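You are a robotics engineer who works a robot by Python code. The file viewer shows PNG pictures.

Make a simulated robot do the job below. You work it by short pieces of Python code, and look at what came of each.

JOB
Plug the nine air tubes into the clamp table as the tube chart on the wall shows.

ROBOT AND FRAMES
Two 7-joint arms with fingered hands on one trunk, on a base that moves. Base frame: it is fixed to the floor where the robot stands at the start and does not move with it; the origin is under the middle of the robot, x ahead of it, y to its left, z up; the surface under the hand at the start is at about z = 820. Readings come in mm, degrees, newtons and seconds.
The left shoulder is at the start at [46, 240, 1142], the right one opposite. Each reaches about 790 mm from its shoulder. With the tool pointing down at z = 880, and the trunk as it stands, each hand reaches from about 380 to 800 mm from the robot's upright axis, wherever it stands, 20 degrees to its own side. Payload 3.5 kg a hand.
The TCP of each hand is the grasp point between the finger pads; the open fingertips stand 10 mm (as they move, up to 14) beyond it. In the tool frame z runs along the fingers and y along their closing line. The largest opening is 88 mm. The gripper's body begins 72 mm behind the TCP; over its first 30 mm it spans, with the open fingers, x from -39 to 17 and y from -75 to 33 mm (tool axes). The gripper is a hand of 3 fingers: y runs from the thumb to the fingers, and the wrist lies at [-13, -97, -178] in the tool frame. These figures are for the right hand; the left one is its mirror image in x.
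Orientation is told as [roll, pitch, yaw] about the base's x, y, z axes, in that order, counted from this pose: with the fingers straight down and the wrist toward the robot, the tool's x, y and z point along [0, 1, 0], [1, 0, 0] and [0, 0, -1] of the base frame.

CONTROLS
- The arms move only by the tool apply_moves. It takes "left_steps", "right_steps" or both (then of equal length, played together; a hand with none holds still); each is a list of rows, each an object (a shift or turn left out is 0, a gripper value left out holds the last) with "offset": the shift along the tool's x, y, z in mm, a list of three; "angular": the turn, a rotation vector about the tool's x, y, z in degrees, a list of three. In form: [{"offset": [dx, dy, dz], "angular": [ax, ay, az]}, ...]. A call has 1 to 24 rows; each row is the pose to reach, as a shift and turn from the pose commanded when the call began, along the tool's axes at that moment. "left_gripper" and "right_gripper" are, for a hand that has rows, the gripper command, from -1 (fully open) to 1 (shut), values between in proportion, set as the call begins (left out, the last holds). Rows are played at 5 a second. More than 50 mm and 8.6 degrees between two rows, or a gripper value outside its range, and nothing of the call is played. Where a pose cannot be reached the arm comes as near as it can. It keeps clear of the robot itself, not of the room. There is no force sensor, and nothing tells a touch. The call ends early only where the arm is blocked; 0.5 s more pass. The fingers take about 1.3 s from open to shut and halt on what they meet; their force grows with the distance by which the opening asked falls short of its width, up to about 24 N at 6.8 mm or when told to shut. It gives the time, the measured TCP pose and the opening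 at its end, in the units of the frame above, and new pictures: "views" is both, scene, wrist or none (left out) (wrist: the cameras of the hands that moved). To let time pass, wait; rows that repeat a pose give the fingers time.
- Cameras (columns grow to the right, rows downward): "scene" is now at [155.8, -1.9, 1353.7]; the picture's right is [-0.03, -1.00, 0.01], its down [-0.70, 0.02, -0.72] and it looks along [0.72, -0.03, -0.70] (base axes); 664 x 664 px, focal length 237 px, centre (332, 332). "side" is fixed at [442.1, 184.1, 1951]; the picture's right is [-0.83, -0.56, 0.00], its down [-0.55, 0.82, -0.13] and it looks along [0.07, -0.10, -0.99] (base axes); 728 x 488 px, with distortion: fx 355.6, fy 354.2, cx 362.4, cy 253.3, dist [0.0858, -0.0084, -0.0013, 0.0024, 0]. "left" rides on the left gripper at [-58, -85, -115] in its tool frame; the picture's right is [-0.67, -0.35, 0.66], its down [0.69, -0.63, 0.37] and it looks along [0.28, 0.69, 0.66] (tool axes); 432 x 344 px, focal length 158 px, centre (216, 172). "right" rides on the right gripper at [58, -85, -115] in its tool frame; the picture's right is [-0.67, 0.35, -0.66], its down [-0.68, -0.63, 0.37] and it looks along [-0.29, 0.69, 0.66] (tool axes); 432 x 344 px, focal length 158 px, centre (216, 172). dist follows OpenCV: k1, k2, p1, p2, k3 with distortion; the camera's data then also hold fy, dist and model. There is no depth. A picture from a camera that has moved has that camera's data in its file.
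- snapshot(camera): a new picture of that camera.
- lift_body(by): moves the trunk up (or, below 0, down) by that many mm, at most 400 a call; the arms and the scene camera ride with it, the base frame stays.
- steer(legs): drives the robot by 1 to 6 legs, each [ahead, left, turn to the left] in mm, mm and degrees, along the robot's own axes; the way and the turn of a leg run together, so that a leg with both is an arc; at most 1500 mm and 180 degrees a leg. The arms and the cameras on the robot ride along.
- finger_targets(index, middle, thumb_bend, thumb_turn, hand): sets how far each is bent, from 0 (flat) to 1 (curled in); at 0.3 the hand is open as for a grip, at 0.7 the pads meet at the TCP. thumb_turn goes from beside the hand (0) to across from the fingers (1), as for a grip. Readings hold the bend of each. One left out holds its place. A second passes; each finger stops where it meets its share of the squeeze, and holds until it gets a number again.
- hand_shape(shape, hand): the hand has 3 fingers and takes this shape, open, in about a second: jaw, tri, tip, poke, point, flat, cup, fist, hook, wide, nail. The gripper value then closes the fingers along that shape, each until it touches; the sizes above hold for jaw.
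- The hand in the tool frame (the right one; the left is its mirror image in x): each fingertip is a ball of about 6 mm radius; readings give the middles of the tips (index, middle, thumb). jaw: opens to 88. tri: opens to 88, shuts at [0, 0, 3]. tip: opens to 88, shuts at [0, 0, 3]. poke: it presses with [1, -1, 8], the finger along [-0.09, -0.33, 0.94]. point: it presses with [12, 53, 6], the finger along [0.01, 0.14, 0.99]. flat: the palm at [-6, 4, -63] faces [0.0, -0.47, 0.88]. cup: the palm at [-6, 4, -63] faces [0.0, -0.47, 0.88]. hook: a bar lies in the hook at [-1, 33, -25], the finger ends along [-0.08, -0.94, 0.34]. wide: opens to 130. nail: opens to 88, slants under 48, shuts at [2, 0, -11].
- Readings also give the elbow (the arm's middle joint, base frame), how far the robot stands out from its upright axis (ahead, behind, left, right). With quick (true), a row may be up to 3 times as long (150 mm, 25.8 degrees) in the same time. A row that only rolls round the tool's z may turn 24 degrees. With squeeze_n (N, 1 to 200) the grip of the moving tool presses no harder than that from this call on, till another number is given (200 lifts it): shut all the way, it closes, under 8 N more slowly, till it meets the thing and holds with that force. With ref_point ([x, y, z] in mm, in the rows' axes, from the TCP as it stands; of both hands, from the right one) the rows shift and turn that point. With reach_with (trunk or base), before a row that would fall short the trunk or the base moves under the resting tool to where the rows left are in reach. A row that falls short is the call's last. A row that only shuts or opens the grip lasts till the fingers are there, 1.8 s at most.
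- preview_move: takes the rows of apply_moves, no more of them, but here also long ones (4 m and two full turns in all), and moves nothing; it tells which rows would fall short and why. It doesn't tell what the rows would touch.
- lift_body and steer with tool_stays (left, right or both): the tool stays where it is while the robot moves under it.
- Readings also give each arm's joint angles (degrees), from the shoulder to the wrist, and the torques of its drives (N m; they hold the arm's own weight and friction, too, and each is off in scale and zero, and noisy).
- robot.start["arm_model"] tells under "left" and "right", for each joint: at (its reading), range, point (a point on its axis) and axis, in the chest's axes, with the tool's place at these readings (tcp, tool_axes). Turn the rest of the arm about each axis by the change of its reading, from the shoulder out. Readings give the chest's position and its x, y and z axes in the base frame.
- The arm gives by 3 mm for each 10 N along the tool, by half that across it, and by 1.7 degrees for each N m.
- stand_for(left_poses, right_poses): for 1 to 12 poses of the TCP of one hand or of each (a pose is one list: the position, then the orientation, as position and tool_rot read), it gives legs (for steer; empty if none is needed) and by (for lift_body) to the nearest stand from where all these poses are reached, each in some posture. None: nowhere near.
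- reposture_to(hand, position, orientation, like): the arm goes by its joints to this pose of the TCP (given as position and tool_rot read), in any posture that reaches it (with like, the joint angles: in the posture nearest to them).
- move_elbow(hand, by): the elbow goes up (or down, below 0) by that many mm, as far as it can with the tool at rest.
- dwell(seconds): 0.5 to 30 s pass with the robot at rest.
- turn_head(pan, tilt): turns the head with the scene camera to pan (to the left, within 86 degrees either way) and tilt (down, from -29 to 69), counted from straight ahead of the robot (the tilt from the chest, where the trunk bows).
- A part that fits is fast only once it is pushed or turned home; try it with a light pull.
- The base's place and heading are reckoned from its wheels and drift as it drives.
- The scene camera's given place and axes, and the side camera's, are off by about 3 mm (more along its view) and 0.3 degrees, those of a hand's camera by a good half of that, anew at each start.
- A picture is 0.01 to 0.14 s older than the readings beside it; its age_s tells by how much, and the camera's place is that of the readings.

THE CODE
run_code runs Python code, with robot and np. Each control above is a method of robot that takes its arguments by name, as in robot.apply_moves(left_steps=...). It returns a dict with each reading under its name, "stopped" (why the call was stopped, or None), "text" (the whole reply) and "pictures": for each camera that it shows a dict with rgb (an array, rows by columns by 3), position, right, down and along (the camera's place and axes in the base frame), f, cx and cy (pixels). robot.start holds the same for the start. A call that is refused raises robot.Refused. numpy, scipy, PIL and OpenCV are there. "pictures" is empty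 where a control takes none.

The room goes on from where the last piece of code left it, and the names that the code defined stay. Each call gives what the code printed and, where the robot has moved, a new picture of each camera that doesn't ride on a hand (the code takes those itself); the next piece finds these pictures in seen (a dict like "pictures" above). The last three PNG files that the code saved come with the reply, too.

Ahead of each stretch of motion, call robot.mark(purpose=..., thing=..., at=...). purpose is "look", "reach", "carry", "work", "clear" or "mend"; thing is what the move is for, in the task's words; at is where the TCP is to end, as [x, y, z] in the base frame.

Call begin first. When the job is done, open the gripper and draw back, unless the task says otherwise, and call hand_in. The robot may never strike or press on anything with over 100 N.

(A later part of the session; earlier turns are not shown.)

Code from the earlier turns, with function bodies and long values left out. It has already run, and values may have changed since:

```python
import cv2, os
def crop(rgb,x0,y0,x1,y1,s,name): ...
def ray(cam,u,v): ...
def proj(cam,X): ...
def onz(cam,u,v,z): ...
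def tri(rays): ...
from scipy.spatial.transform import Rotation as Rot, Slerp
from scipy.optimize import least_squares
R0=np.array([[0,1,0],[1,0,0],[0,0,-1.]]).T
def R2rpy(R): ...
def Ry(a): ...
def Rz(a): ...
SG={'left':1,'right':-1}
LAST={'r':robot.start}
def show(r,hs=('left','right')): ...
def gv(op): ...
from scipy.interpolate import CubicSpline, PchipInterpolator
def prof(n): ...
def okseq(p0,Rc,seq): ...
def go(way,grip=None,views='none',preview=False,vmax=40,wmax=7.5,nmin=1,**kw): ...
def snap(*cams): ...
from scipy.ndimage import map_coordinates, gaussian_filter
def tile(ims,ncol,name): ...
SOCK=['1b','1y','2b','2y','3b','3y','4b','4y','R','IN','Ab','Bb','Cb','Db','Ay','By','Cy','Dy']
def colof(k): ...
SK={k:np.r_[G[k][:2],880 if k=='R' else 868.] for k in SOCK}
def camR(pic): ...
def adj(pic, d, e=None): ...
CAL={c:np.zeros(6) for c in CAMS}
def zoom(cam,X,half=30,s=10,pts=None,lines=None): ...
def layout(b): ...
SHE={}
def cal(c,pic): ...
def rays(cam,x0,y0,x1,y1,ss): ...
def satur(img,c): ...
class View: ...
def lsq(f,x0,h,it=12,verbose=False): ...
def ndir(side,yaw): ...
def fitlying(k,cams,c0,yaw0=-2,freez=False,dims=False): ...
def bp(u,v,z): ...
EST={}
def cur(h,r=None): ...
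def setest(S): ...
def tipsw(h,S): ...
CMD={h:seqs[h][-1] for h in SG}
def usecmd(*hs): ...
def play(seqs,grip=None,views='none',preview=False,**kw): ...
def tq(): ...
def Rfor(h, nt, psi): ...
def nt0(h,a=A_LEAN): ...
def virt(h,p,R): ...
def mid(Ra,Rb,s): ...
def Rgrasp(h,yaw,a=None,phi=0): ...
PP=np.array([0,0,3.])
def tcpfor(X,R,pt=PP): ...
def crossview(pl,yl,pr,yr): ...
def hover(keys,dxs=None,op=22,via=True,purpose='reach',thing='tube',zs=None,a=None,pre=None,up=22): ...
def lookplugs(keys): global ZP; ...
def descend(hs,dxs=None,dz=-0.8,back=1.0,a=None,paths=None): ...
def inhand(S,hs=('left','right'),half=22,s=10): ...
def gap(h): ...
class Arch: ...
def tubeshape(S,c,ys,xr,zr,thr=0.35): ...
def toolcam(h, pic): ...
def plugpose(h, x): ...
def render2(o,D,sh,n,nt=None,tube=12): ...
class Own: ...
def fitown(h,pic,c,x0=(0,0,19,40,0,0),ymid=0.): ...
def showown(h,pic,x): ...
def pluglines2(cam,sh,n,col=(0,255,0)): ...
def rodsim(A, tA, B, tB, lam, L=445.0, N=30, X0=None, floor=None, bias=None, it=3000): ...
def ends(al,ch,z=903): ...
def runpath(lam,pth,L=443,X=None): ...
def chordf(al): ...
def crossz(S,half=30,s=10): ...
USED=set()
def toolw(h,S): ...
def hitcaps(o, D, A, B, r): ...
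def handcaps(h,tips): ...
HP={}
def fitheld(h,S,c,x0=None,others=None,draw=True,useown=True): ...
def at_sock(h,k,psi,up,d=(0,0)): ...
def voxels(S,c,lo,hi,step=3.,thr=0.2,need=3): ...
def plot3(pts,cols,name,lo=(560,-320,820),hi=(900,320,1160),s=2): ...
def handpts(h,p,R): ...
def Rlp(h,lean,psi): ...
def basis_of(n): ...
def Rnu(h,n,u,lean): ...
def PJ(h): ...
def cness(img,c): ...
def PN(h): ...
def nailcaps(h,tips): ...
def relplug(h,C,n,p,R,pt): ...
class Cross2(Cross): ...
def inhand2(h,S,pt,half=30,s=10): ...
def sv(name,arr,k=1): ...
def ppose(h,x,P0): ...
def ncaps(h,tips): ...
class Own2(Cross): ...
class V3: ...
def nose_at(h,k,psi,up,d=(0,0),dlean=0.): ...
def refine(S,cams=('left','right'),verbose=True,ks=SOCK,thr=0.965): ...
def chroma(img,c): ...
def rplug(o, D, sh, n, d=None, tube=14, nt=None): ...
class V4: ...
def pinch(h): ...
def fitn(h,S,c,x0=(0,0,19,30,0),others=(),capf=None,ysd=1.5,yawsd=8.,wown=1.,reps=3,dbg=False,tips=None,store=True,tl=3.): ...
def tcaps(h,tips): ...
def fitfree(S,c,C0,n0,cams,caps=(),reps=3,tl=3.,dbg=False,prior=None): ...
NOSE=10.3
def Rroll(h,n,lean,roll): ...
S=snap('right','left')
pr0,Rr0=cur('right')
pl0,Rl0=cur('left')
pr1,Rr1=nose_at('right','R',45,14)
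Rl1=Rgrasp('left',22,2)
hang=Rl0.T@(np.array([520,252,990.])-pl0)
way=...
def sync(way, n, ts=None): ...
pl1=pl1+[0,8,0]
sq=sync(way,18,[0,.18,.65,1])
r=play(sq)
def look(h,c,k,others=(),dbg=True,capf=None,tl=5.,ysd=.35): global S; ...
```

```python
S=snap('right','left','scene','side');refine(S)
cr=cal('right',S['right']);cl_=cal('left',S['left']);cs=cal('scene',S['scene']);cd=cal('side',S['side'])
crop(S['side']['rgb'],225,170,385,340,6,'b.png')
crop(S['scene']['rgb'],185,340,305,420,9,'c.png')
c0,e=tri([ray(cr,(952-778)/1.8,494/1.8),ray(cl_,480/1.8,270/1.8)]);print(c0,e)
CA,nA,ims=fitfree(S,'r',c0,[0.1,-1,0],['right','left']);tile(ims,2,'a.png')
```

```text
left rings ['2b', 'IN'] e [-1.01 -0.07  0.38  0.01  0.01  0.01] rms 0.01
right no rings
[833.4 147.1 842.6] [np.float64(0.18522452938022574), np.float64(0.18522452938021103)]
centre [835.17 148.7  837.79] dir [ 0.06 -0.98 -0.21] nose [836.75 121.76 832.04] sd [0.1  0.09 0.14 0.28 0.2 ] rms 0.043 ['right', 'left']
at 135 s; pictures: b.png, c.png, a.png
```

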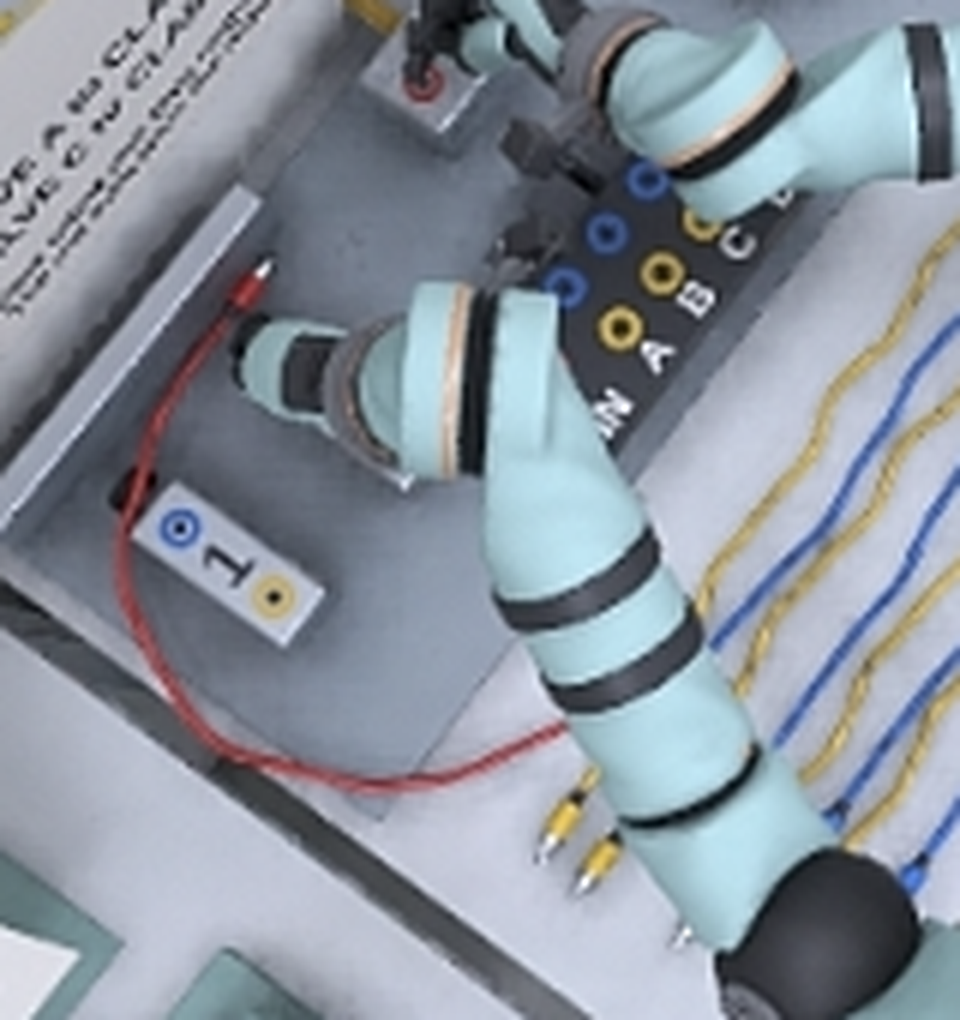

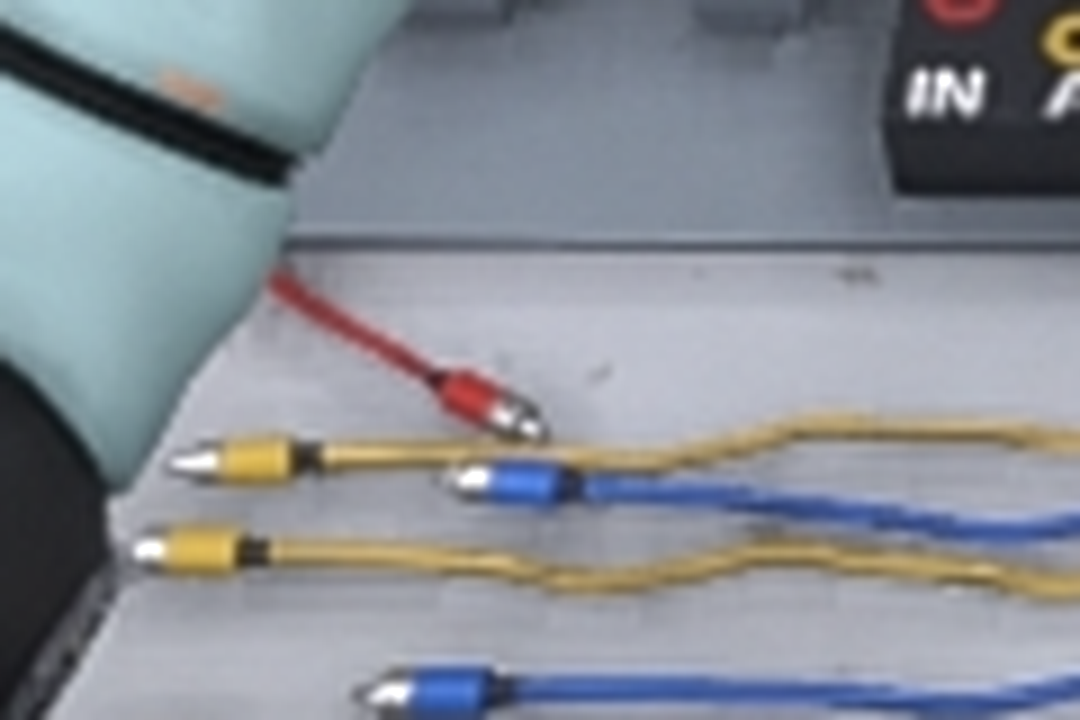

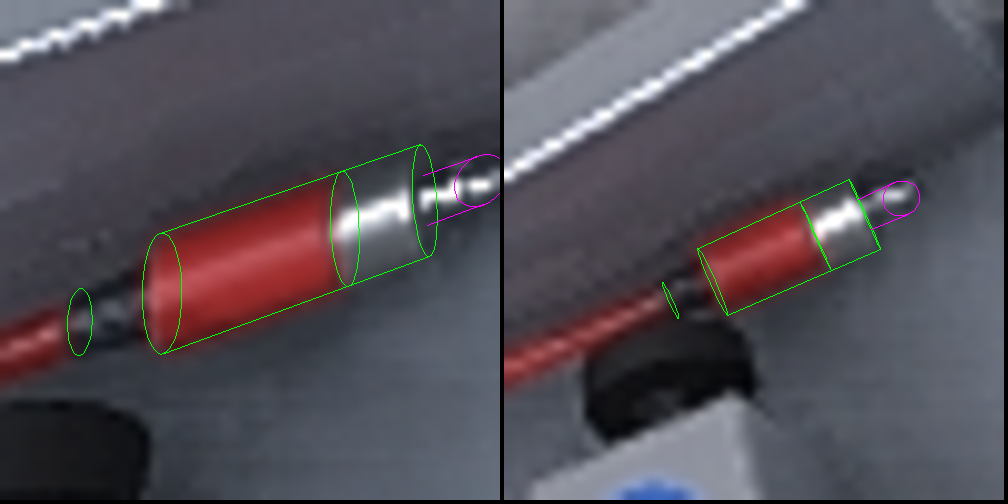

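```python
def trace(S,c,P0,cams,it=4,smooth=1.,fixed=()):
    # fit a smooth 3D curve to the colour ridge in several views; P0: start polyline
    P0=np.array(P0,float);d=np.r_[0,np.cumsum(np.linalg.norm(np.diff(P0,axis=0),axis=1))];N=int(d[-1]//12)+1
    P=CubicSpline(d,P0)(np.linspace(0,d[-1],N));C_={k:cal(k,S[k]) for k in cams};M={k:gaussian_filter(np.clip(satur(np.asarray(S[k]['rgb']),c),0,1),.6) for k in cams}
    for rep in range(it):
        ob=[]
        for k,cam in C_.items():
            dep=(P-cam['position'])@cam['along'];uv=proj(cam,P);T=np.gradient(uv,axis=0);T/=np.linalg.norm(T,axis=1,keepdims=True);Nn=np.c_[-T[:,1],T[:,0]]
            for i in range(N):
                if dep[i]<30: continue
                sc_=cam['f']/dep[i];rng=max(3,sc_*(16 if rep==0 else 7));t=np.arange(-rng,rng,.25);q=uv[i]+t[:,None]*Nn[i]-.5
                v=map_coordinates(M[k],[q[:,1],q[:,0]],order=1,cval=0)
                if v.max()<.22 or v[0]>.6*v.max() or v[-1]>.6*v.max(): continue
                w=np.clip(v-.5*v.max(),0,None);ob.append((k,i,uv[i]+Nn[i]*(w@t)/w.sum(),Nn[i]))
        Pp=P.copy()
        def f(x):
            X=x.reshape(-1,3);U={k:proj(C_[k],X) for k in C_}
            return np.r_[[(U[k][i]-u)@nn/.3 for k,i,u,nn in ob],smooth*np.diff(X,3,axis=0).ravel()/.5,(X-Pp).ravel()/25,np.concatenate([(X[i]-P0[i])/1. for i in fixed]+[[]])]
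        P=least_squares(f,P.ravel(),loss='soft_l1').x.reshape(-1,3)
    seen=[''.join(k[:2]+' ' for k,j,u,nn in ob if j==i) for i in range(N)]
    return P,seen
pts=[(232,320),(165,405),(125,520),(130,625),(195,730),(300,778),(420,785),(560,728)];zs=[841,852,860,852,842,835,828,825]
P0=[CA-17*nA]+[onz(cd,225+u/6,170+v/6,z) for (u,v),z in list(zip(pts,zs))[1:]]+[onz(cs,185+430/9,340+378/9,827)]
P,sn=trace(S,'r',P0,['side','scene','left','right'],fixed=(0,))
d=np.r_[0,np.cumsum(np.linalg.norm(np.diff(P,axis=0),axis=1))]
for a,b,c_ in zip(P,d,sn): print(a.round(1),round(b),c_)
sv('a.png',S['left']['rgb'],2.5)
```

```text
[834.2 165.3 841.2] 0 le 
[833.  179.8 844.7] 15 si le ri 
[831.5 193.7 848.4] 29 si le ri 
[829.8 207.  852. ] 43 si le ri 
[827.5 219.7 855.4] 57 si sc le ri 
[824.5 232.  858.4] 70 si sc le 
[820.8 243.9 860.7] 82 si sc le 
[816.4 255.4 862.1] 95 si 
[811.6 266.7 863. ] 107 si 
[806.6 277.7 863.4] 119 si le 
[801.3 288.1 863.4] 131 si 
[795.2 297.7 863. ] 142 si 
[788.  306.3 862. ] 153 si 
[779.8 313.9 860.5] 165 si 
[770.5 320.6 858.4] 176 si 
[760.7 326.8 855.9] 188 si 
[750.8 332.5 853.1] 200 si 
[740.9 337.9 850.2] 212 si 
[731.3 342.6 847.2] 223 si le 
[721.9 346.2 844.4] 233 si le 
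[712.7 348.4 842.1] 243 si le 
[703.3 348.8 840.5] 252 si le 
[693.8 347.7 839.7] 262 si le 
[684.1 345.4 839.4] 272 si le 
[674.1 342.2 839.2] 283 si le 
[663.8 338.5 838.6] 293 si le 
[653.5 334.5 837.3] 305 si le 
[643.2 330.1 835.6] 316 si le 
[633.2 325.2 833.7] 327 si le 
[623.5 319.6 832. ] 339 si le 
[614.5 313.  830.5] 350 si le 
[606.1 305.3 829.3] 361 si le 
[598.3 296.6 828.5] 373 si sc le 
[591.1 286.7 827.8] 385 si sc le 
[584.2 275.8 827.4] 398 si sc 
[577.2 264.  827.2] 412 si sc 
[570.  251.5 827.1] 426 si sc
at 135 s; pictures: a.png
```

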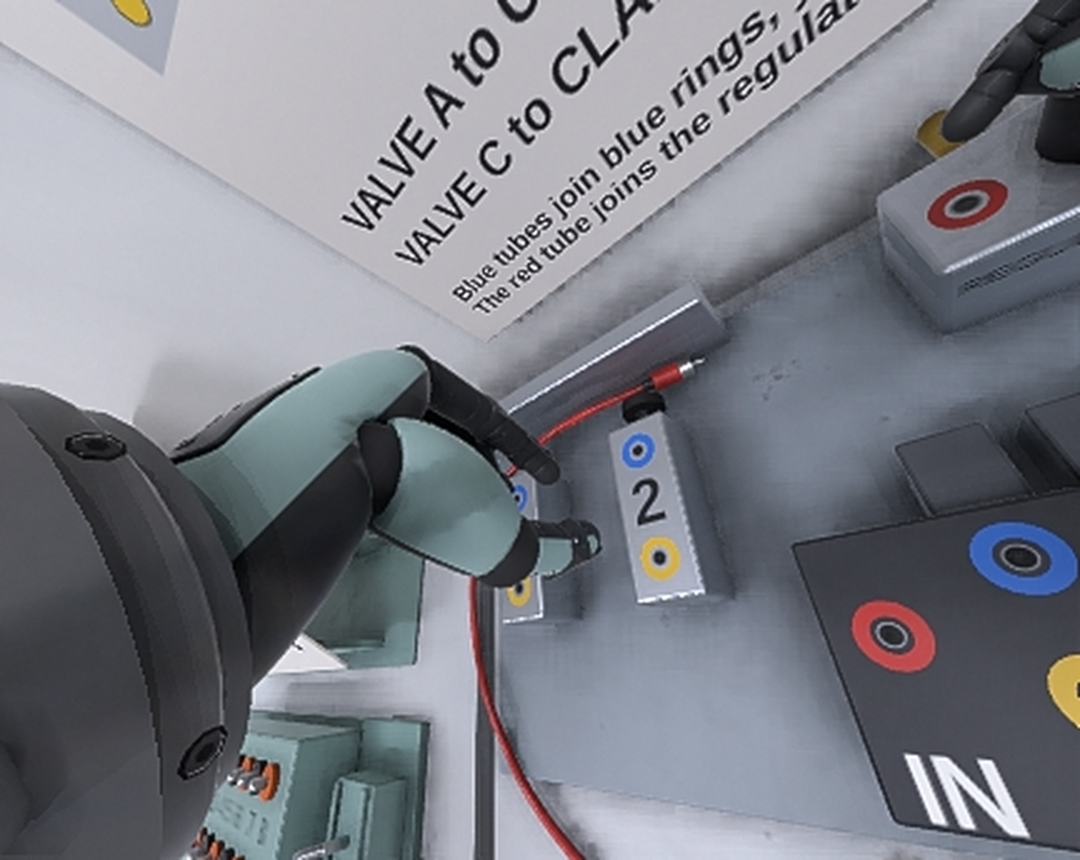

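```python
Tm=np.array([742,337.3,850.5]);Rh=Rz(56)@Ry(-12)@R0
ph=tcpfor(Tm+Rh[:,2]*11,Rh)
robot.mark(purpose='mend',thing='red tube, take it up by its middle',at=[float(x) for x in ph])
LAST['r']=robot.hand_shape(shape='jaw',hand='left');EST.clear()
pl0,Rl0=cur('left');pr0,Rr0=cur('right')
Rr1=Rlp('right',45,45);pr1=tcpfor(SK['R']+[0,0,22],Rr1)-60*Rr1[:,2]
way={'left':[(ph-Rh[:,2]*75+[0,-25,0],mid(Rl0,Rh,.8)),(ph-Rh[:,2]*38,Rh)],'right':[(pr1,Rr1)]}
t=go(way,preview=True)['text'];print(t[:300]);print(play({'left':[(ph,Rh)]},preview=True)['text'][:200])
if t.startswith('every'):
    r=go(way,grip={'left':gv(32),'right':gv(30)});show(r)
    S=snap('left','right','side','scene');refine(S)
    P2,sn=trace(S,'r',P,['side','scene','left','right'],fixed=(0,))
    d=np.r_[0,np.cumsum(np.linalg.norm(np.diff(P2,axis=0),axis=1))]
    for a,b,c_ in list(zip(P2,d,sn))[12:24]: print(a.round(1),round(b),c_)
    cl_=cal('left',S['left']);tile([zoom(cl_,Tm,90,5,pts=P2)],1,'a.png')
```

```text
every row is in reach
left fingertips at the last pose, as now bent (base frame): [[771.0, 369.0, 888.0], [759.0, 376.0, 887.0], [713.0, 292.0, 869.0]]
right fingertips at the last pose, as now bent (base frame): [[771.0, -17.0, 951.0], [753.0, -52.0, 972.0], [782.0, -37.0, 946.0]]
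every row is in reach
left fingertips at the last pose, as now bent (base frame): [[776.0, 376.0, 851.0], [763.0, 382.0, 850.0], [717.0, 298.0, 832.0]]
t 137.5 stopped None chest [63.2, 0.6, 1145.1]
left [740.0, 332.6, 880.4] [-0.4, -12.0, 56.0] open 30.1 tips [[-5.0, 21.7, 2.7], [8.3, 20.1, 3.6], [0.1, -23.3, 3.1]] elb [373.8, 302.6, 1001.2] q [61.1, 24.2, -17.5, 56.3, 21.6, -103.2, 102.7]
right [779.2, -23.7, 944.4] [45.1, 0.0, -45.3] open 30.4 tips [[-0.1, 21.4, 3.2], [-8.4, -3.1, -40.2], [0.3, -22.0, 2.4]] elb [396.5, -241.3, 1031.6] q [71.7, 17.6, -43.0, 62.6, 31.3, -75.1, 135.6]
left rings ['1b'] e [ 0.09 -1.56 -0.26 -0.02  0.   -0.01] rms 0.0
right rings ['R', 'Db'] e [ 0.07  0.14  0.09  0.01 -0.02 -0.07] rms 0.02
[792.2 302.4 861. ] 148 si le 
[784.7 311.1 859. ] 160 si le 
[776.2 319.2 856.7] 172 si le 
[766.9 326.5 854.1] 184 le 
[756.9 333.1 851.5] 196 le 
[746.6 338.9 849. ] 208 le 
[736.1 343.5 846.6] 220 le 
[725.4 346.6 844.2] 231 si 
[714.7 348.2 842.2] 242 si 
[703.9 348.3 840.7] 253 si le 
[693.2 347.  839.8] 264 si le 
[682.5 344.5 839.3] 275 si le
at 137 s; pictures: scene, side, a.png
```

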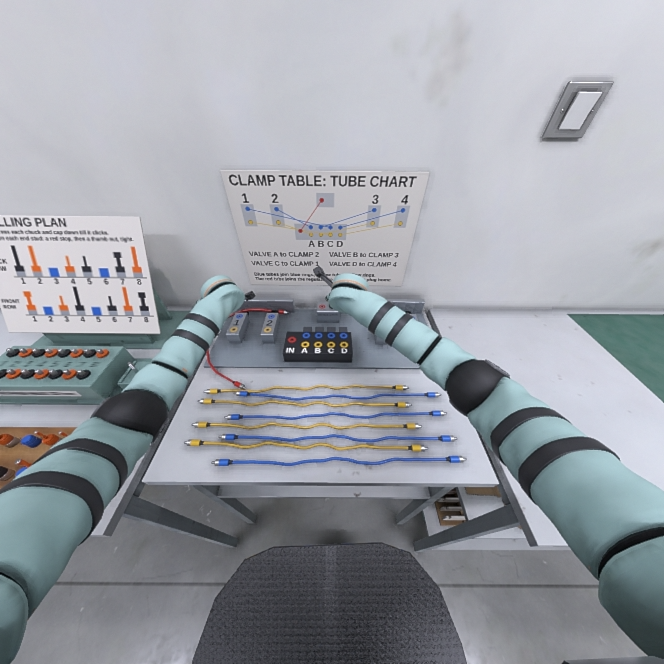

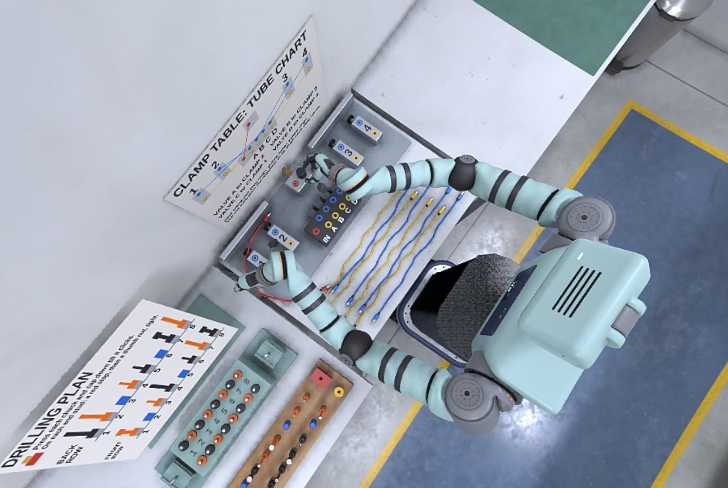

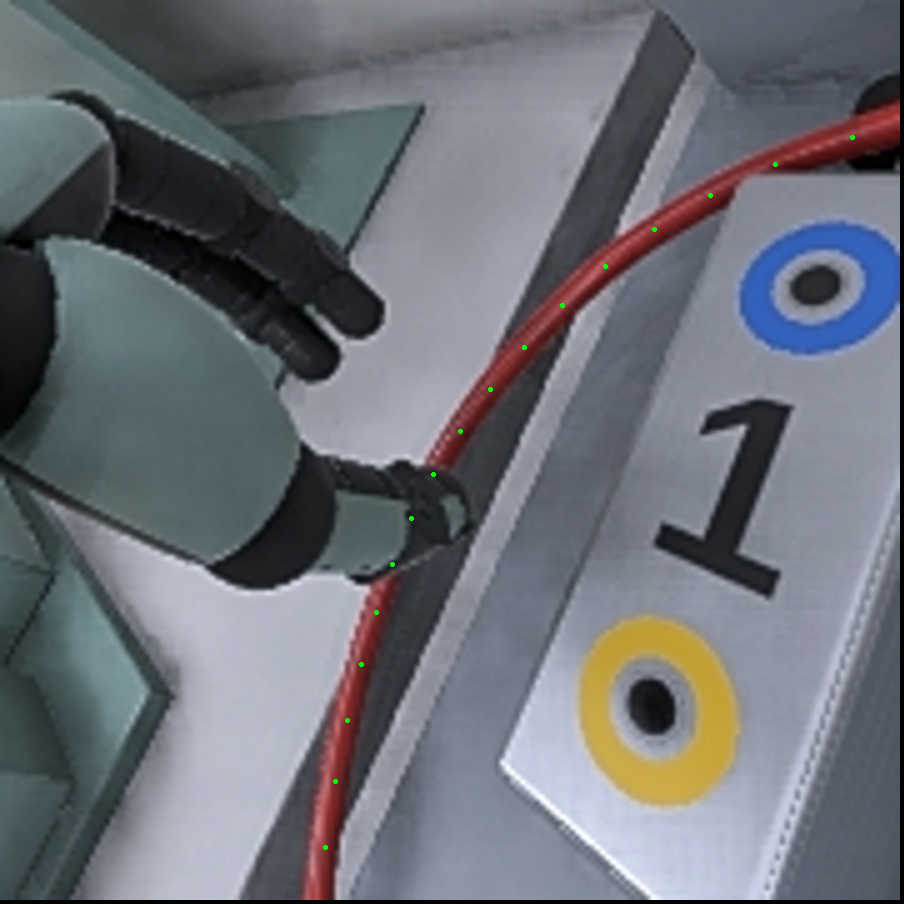

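```python
setest({'left':S['left']})
Tm=np.array([742,341,848.]);ph=tcpfor(Tm+Rh[:,2]*9.7,Rh);z=Rh[:,2]
r=play({'left':[(ph-24*z,Rh),(ph-9*z,Rh),(ph,Rh)]},grip={'left':gv(22)});usecmd('left')
r=play({'left':[(ph,Rh),(ph,Rh),(ph+[0,0,1.5],Rh),(ph+[0,-2,10],Rh),(ph+[0,-6,30],Rh),(ph+[0,-12,50],Rh)]},grip={'left':gv(0)},squeeze_n=6);show(r,['left'])
S=snap('left','side');cam=toolcam('left',S['left']);tile([zoom(cam,PP,70,6)],1,'a.png')
```

```text
t 141.2 stopped None chest [63.3, 0.5, 1145.0]
left [742.8, 331.7, 890.6] [0.3, -12.1, 55.8] open 0.0 tips [[-4.6, 1.7, 3.5], [9.5, -2.1, 3.6], [0.8, -2.7, 3.2]] elb [378.2, 293.0, 1009.4] q [62.6, 23.4, -16.0, 55.4, 20.8, -104.3, 101.4]
at 141 s; pictures: scene, side, a.png
```

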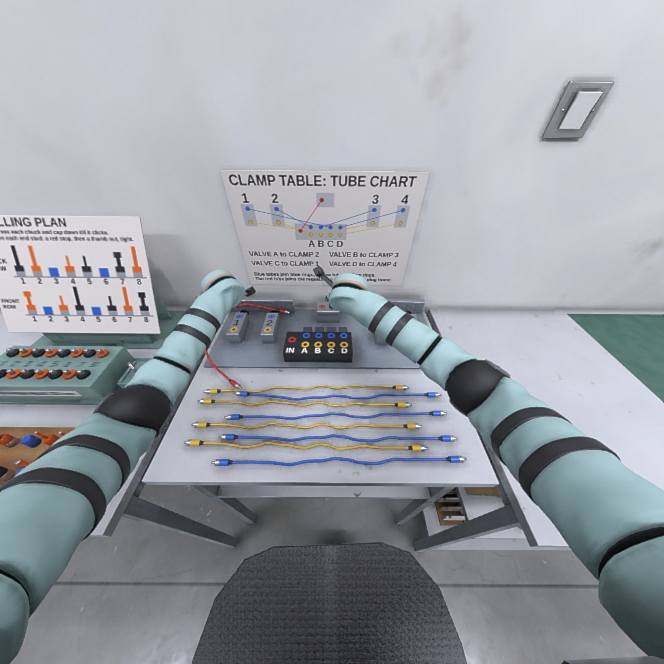

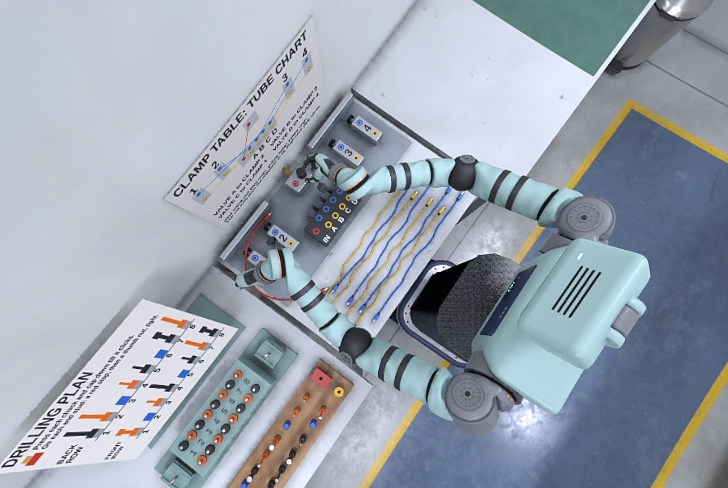

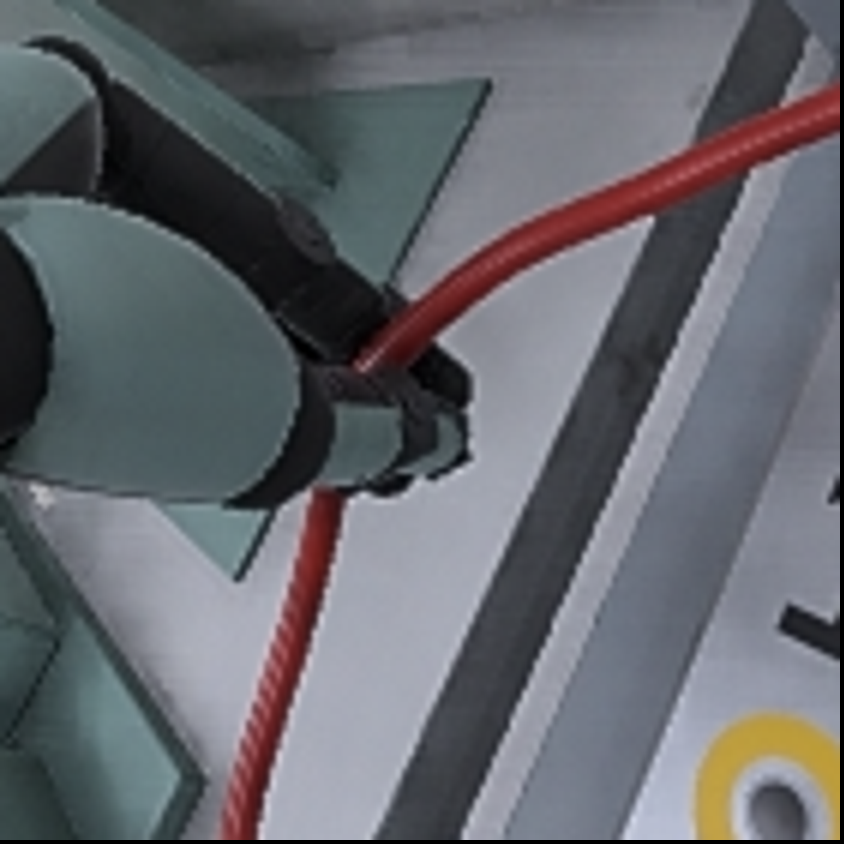

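```python
usecmd('left')
def Rhang(yaw,pitch): return Rz(yaw)@Ry(-pitch)@R0
way={'left':[(np.array([732,292,985.]),Rhang(56,18)),(np.array([712,215,1075.]),Rhang(52,28)),(np.array([735,135,1125.]),Rhang(34,35))]}
t=go(way,preview=True,vmax=28)['text'];print(t[:300])
if t.startswith('every'):
    robot.mark(purpose='carry',thing='red tube',at=[735.,135.,1125.])
    r=go(way,vmax=26);show(r,['left'])
```

```text
every row is in reach
left fingertips at the last pose, as now bent (base frame): [[740.0, 133.0, 1124.0], [729.0, 143.0, 1121.0], [734.0, 134.0, 1121.0]]
t 144.8 stopped None chest [63.6, -0.0, 1144.5]
left [734.8, 133.9, 1125.1] [0.3, -35.1, 33.8] open 0.0 tips [[-4.6, 1.7, 3.5], [9.5, -2.1, 3.6], [0.8, -2.7, 3.2]] elb [406.3, 221.6, 1063.6] q [77.8, 14.4, -24.8, 76.7, 19.0, -121.6, 96.0]
at 145 s; pictures: scene, side
```

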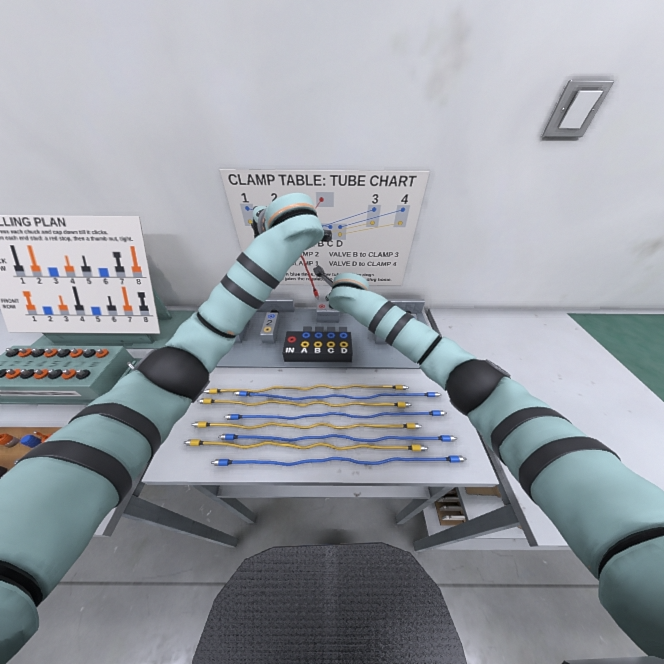

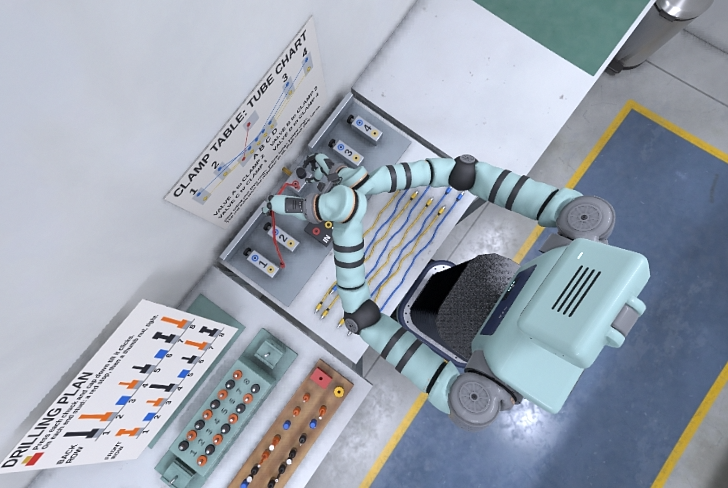

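```python
S=snap('left','right','scene','side');refine(S)
sv('b.png',np.hstack([S['left']['rgb'],S['right']['rgb']]),1.8)
crop(S['scene']['rgb'],190,220,400,400,5,'c.png')
```

```text
left rings ['1b', '1y', '2b'] e [ 1.11 -0.19  0.08  0.02 -0.02 -0.09] rms 0.02
right rings ['Db'] e [ 0.87  0.68 -0.09  0.02 -0.02  0.01] rms 0.0
at 146 s; pictures: b.png, c.png
```

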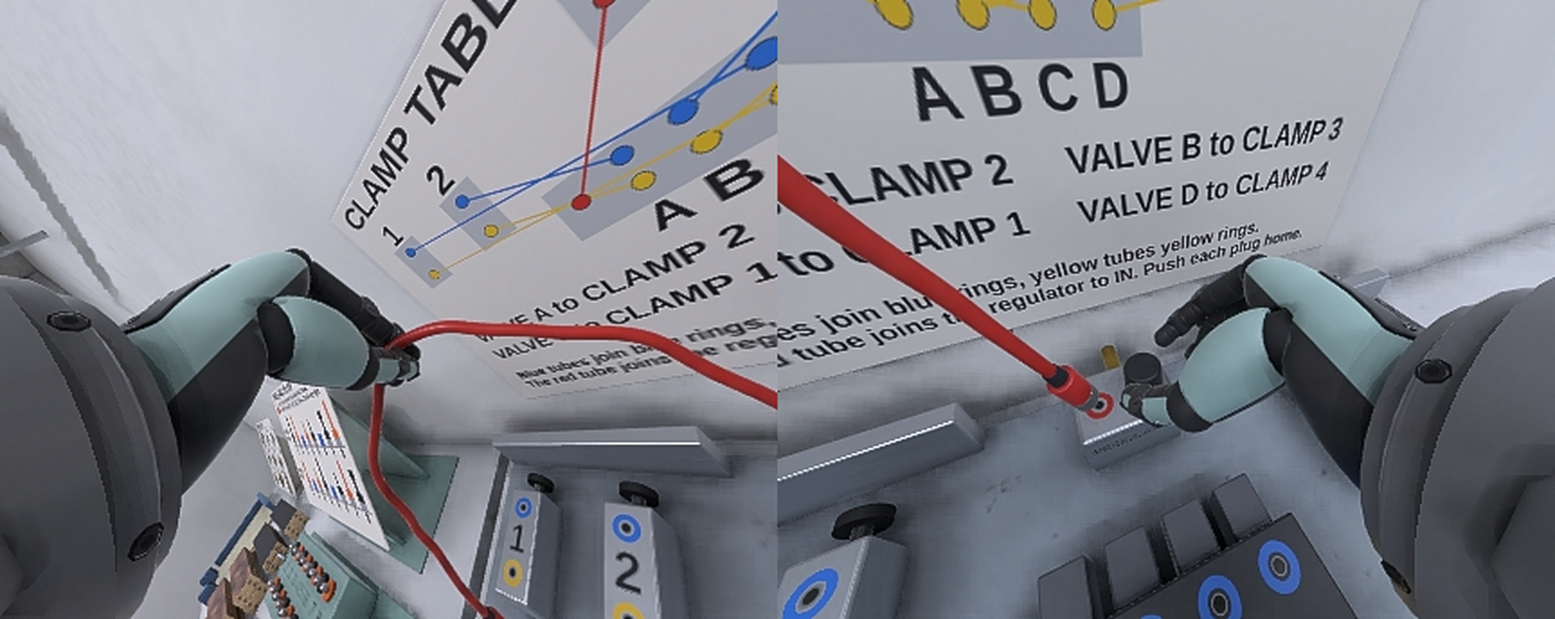

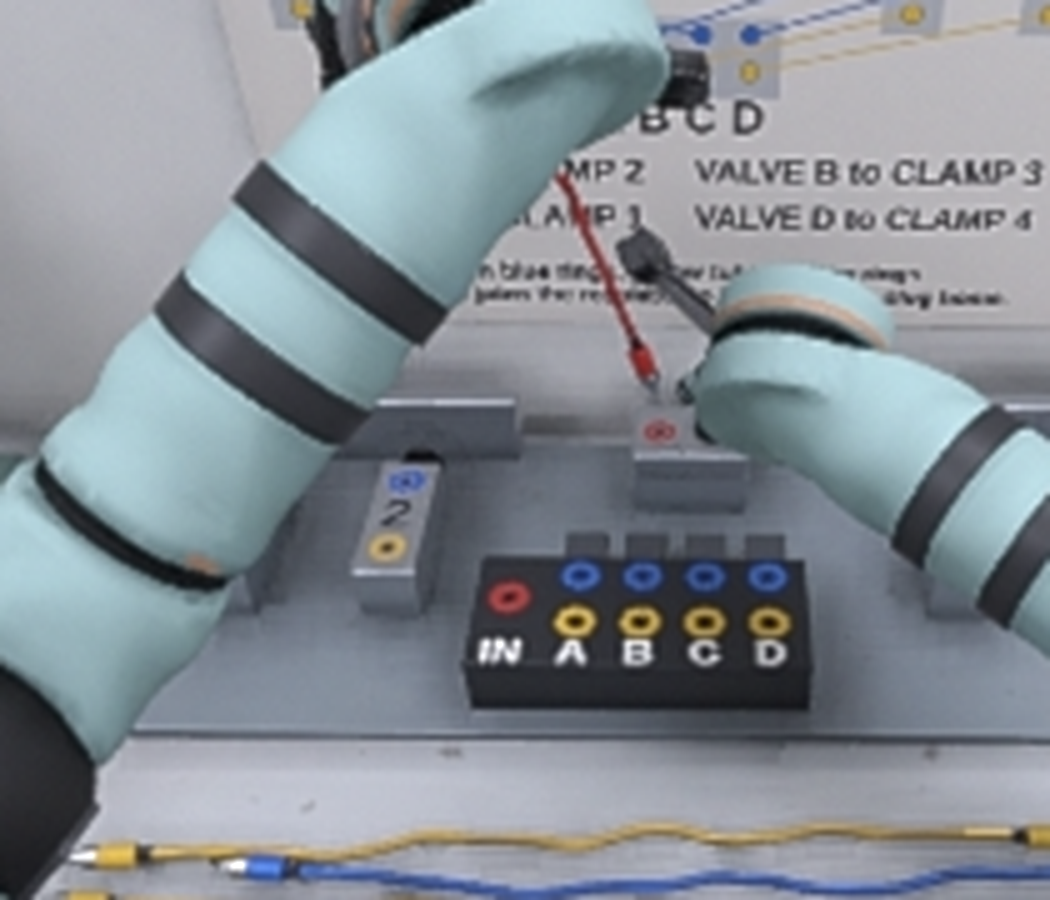

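```python
cr=cal('right',S['right']);cs=cal('scene',S['scene'])
c0,e=tri([ray(cr,(1076-778)/1.8,386/1.8),ray(cs,190+643/5,220+362/5)]);print(c0,e)
CA,nA,ims=fitfree(S,'r',c0,[0.15,-0.3,-1],['right','scene'],dbg=True);tile(ims,2,'a.png')
print(CA+(17.3+NOSE)*nA-SK['R'])
```

```text
[773.7  15.7 958.1] [np.float64(0.9762588491525752), np.float64(0.9762588491526009)]
centre [773.36  17.   960.19] dir [ 0.13 -0.26 -0.96] nose [777.03   9.84 933.79] sd [0.09 0.01 0.11 0.07 0.1 ] rms 0.043 ['right', 'scene']
[-33.6   1.4  55. ]
at 146 s; pictures: a.png
```

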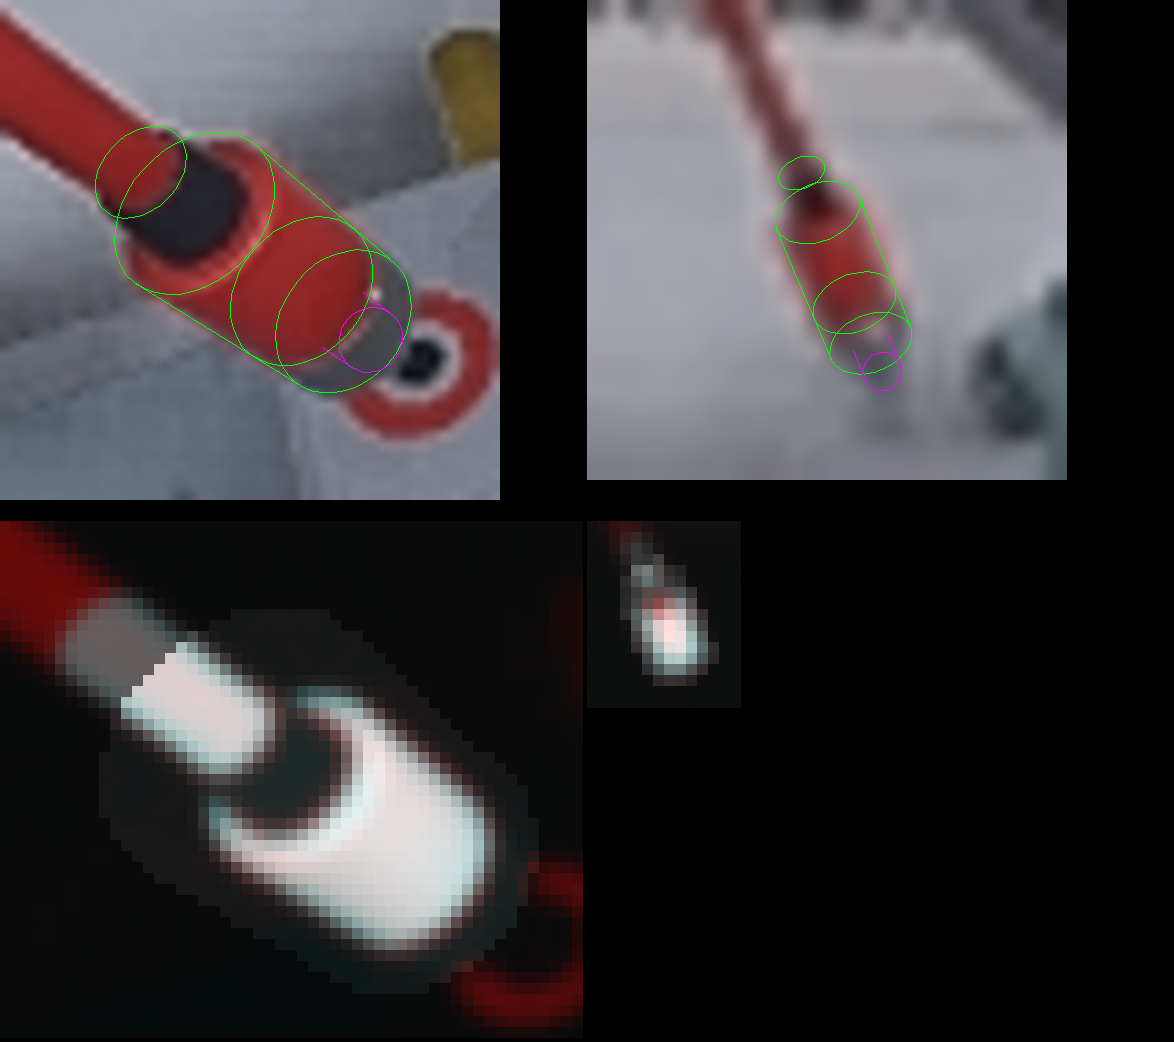

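```python
usecmd('left');p0,Rc=cur('left');d=SK['R']+[0,0,4]-(CA+(17.3+NOSE)*nA)
way={'left':[(p0+d*[.75,.75,.45],Rc),(p0+d,Rc)]}
robot.mark(purpose='carry',thing='red tube, plug for the regulator',at=[float(x) for x in p0+d])
r=go(way,vmax=10);show(r,['left'])
```

```text
t 148.6 stopped None chest [64.1, -0.9, 1144.3]
left [767.6, 134.4, 1073.6] [0.3, -35.1, 33.8] open 0.0 tips [[-4.6, 1.7, 3.5], [9.5, -2.1, 3.6], [0.8, -2.7, 3.2]] elb [410.1, 220.6, 1066.7] q [77.9, 15.4, -31.4, 66.3, 16.2, -109.9, 99.0]
at 149 s; pictures: scene, side
```

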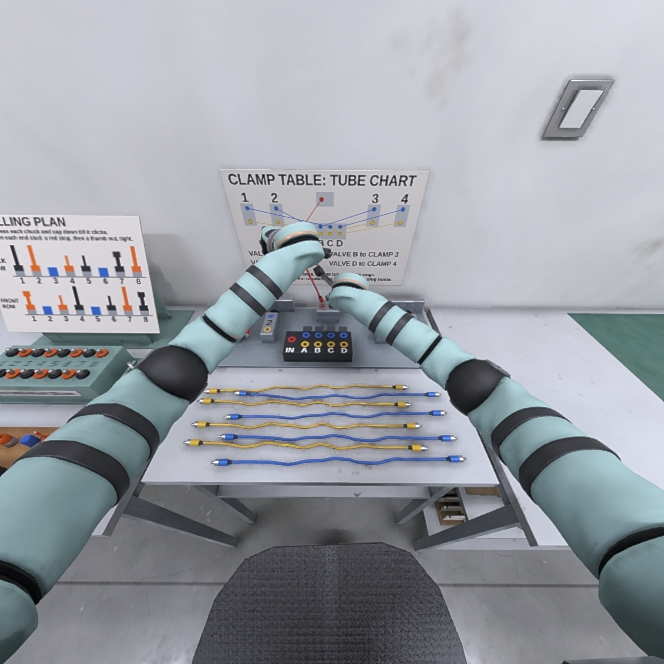

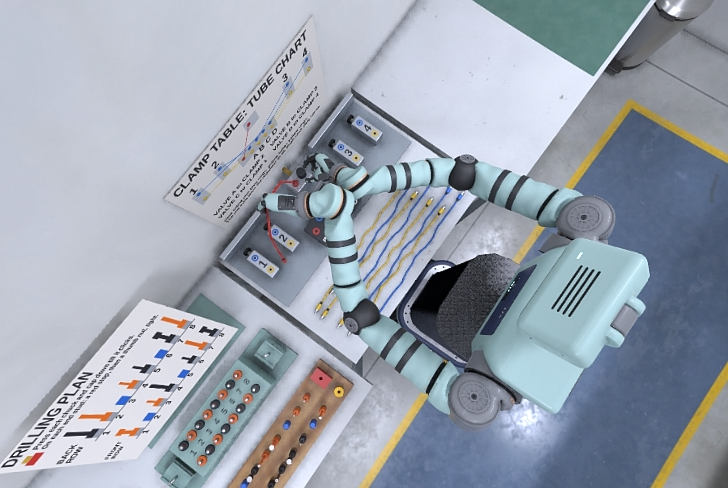

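```python
S=snap('right','scene','left');refine(S)
CA,nA,ims=fitfree(S,'r',CA+d,nA,['right','scene'],dbg=True);tile(ims,2,'a.png')
print(CA+(17.3+NOSE)*nA-SK['R'])
```

```text
left rings ['1b', '2b'] e [ 0.79 -0.21  0.01  0.   -0.03 -0.07] rms 0.02
right rings ['Db'] e [ 0.9   0.67 -0.09  0.02 -0.02  0.01] rms 0.0
centre [802.96  12.04 912.73] dir [ 0.13 -0.28 -0.95] nose [806.53   4.41 886.44] sd [0.15 0.03 0.2  0.12 0.19] rms 0.05 ['right', 'scene']
[-4.1 -4.1  7.7]
at 149 s; pictures: a.png
```

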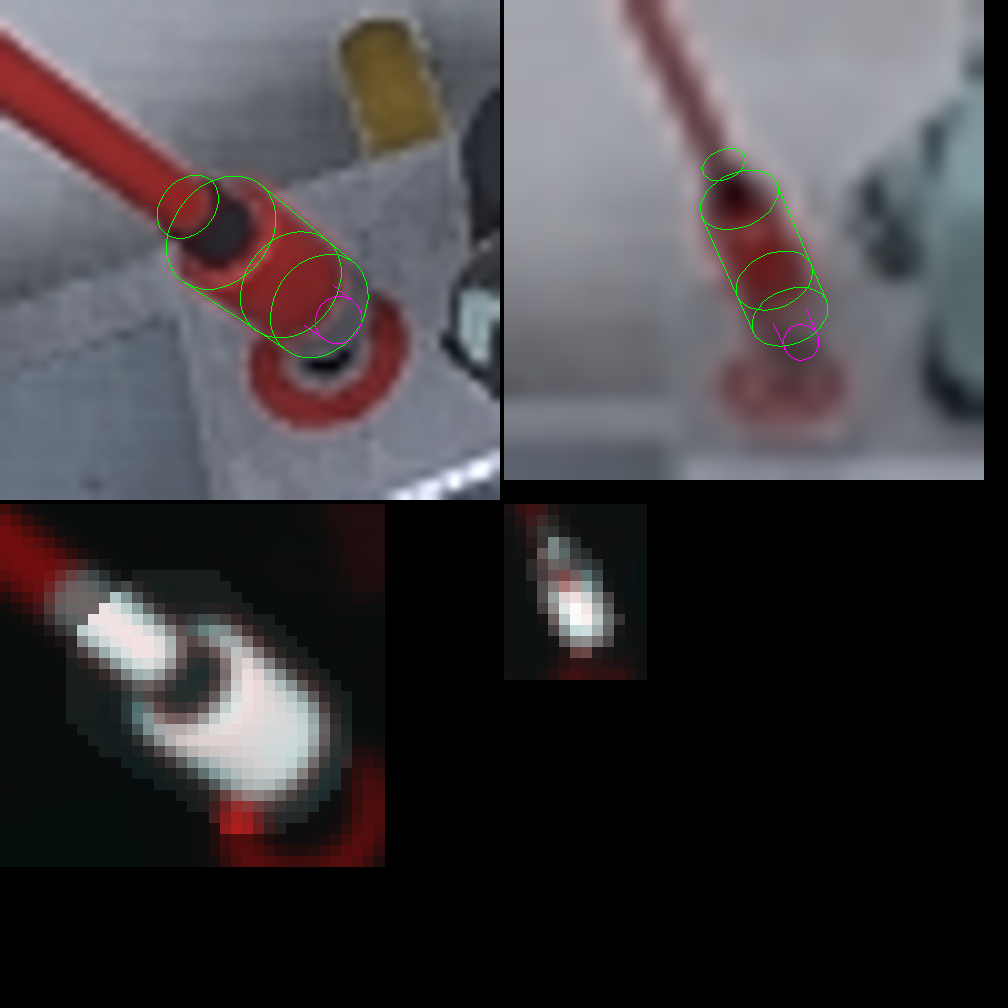

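```python
def fitring(cam,X,c,rin=6.0,rout=11.0,caps=()):
    img=np.asarray(cam['rgb']);H,W=img.shape[:2]
    if (np.array(X)-cam['position'])@cam['along']<30: return None
    th=np.linspace(0,2*np.pi,24);ring=proj(cam,np.array(X)+np.stack([15*np.cos(th),15*np.sin(th),0*th],1))
    x0,y0=np.floor(ring.min(0)).astype(int)-2;x1,y1=np.ceil(ring.max(0)).astype(int)+2
    if x0<0 or y0<0 or x1>W or y1>H: return None
    sq=np.array([[-10,-10],[10,-10],[10,10],[-10,10]],np.float32)
    uvq=proj(cam,np.array(X)+np.c_[sq,np.zeros(4)]);Hm=cv2.getPerspectiveTransform(uvq.astype(np.float32),sq)
    ss=4
    U,V=np.meshgrid(x0+(np.arange((x1-x0)*ss)+.5)/ss,y0+(np.arange((y1-y0)*ss)+.5)/ss)
    w=Hm[2,0]*U+Hm[2,1]*V+Hm[2,2];A=(Hm[0,0]*U+Hm[0,1]*V+Hm[0,2])/w;B=(Hm[1,0]*U+Hm[1,1]*V+Hm[1,2])/w
    D=cness(img[y0:y1,x0:x1],c);free=np.ones(D.shape,bool)
    if len(caps):
        Dr=rays(cam,x0,y0,x1,y1,1);o=np.array(cam['position'])
        for a,b,r in caps: free&=~np.isfinite(hitcaps(o,Dr,np.array(a),np.array(b),r+1.2*np.linalg.norm(a-o)/cam['f']+1))
    def dn(a): return a.reshape(y1-y0,ss,x1-x0,ss).mean((1,3))
    def model(dx,dy,s):
        rr=np.hypot(A-dx,B-dy);t=np.clip((rout-rr)/0.6+.5,0,1)*np.clip((rr-rin)/0.6+.5,0,1)
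        return dn(gaussian_filter(t,abs(s)*ss))
    m0=model(0,0,.6)
    if (m0*free).sum()<.3*m0.sum(): return None
    best=None
    for dx in (-4,-2,0,2,4):
        for dy in (-4,-2,0,2,4):
            m=model(dx,dy,.6);mask=(dn(np.hypot(A-dx,B-dy))<15)&free
            cc=np.corrcoef(m[mask],D[mask])[0,1]
            if best is None or cc>best[0]:best=(cc,dx,dy)
    mask=(dn(np.hypot(A-best[1],B-best[2]))<15)&free
    def res(p):
        m=model(*p)[mask];M=np.c_[m,np.ones_like(m)];co=np.linalg.lstsq(M,D[mask],rcond=None)[0];return M@co-D[mask]
    s=least_squares(res,[best[1]+.01,best[2]+.01,.6],diff_step=None,x_scale=[1,1,.3],max_nfev=30,jac='3-point')
    m=model(*s.x)[mask];cc=np.corrcoef(m,D[mask])[0,1]
    Xn=np.array(X)+[s.x[0],s.x[1],0]
    return dict(uv=proj(cam,Xn)[0],X=Xn,cc=cc,blur=s.x[2],amp=np.polyfit(m,D[mask],1)[0])
def plugcaps(C,n): return [(C+14*n,C-6*n,7.),(C-6*n,C-60*n,4.5),(C+14*n,C+25*n,3.)]
def refine(S,cams=('left','right'),verbose=True,ks=SOCK,thr=0.965,caps=()):
    for c in cams:
        if c not in S: continue
        pic=S[c];e=np.zeros(6);ob=[]
        for ps in range(2):
            cam=adj(pic,CAL[c],e);ob=[]
            for k in ks:
                cp=list(caps)+(plugcaps(SK[k]+[0,0,17.3],np.array([0,0,-1.])) if k in USED else [])
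                f=fitring(cam,SK[k],colof(k),caps=cp)
                if f and f['cc']>(thr if ps else thr-.01) and f['amp']>25 and np.linalg.norm(f['uv']-proj(cam,SK[k])[0])<(1.0 if ps else 3.5): ob.append(dict(c=c,pic=pic,k=k,uv=f['uv'],cc=f['cc']))
            if not ob: break
            def res(e): return np.r_[((proj(adj(pic,CAL[c],e),[SK[o['k']] for o in ob])-np.array([o['uv'] for o in ob]))/0.08).ravel(),e/np.array([.9,.9,.6,.08,.08,.08])]
            s=least_squares(res,e,loss='soft_l1',f_scale=2.);e=s.x
        if not ob:
            if verbose: print(c,'no rings')
            continue
        SHE[id(pic)]=e
        if verbose:
            with np.printoptions(precision=2): print(c,'rings',[o['k'] for o in ob],'e',e,'rms',(np.sqrt((s.fun[:-6]**2).mean())*.08).round(2))
S=snap('right','scene');refine(S,('right','scene'),caps=plugcaps(CA,nA))
CA,nA,ims=fitfree(S,'r',CA,nA,['right','scene'],dbg=True);tile(ims,2,'a.png')
print(CA+(17.3+NOSE)*nA-SK['R'])
```

```text
right rings ['R', 'Db'] e [ 0.85  1.01  0.97  0.01 -0.04  0.05] rms 0.02
scene rings ['2b', '2y', 'R', 'IN', 'Ab', 'Bb', 'Cb', 'Db', 'Ay', 'By', 'Cy', 'Dy'] e [-0.31 -0.    0.17 -0.03 -0.02  0.03] rms 0.06
centre [804.35  12.43 911.75] dir [ 0.12 -0.28 -0.95] nose [807.64   4.63 885.48] sd [0.19 0.03 0.27 0.13 0.2 ] rms 0.049 ['right', 'scene']
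[-3.  -3.8  6.7]
at 149 s; pictures: a.png
```

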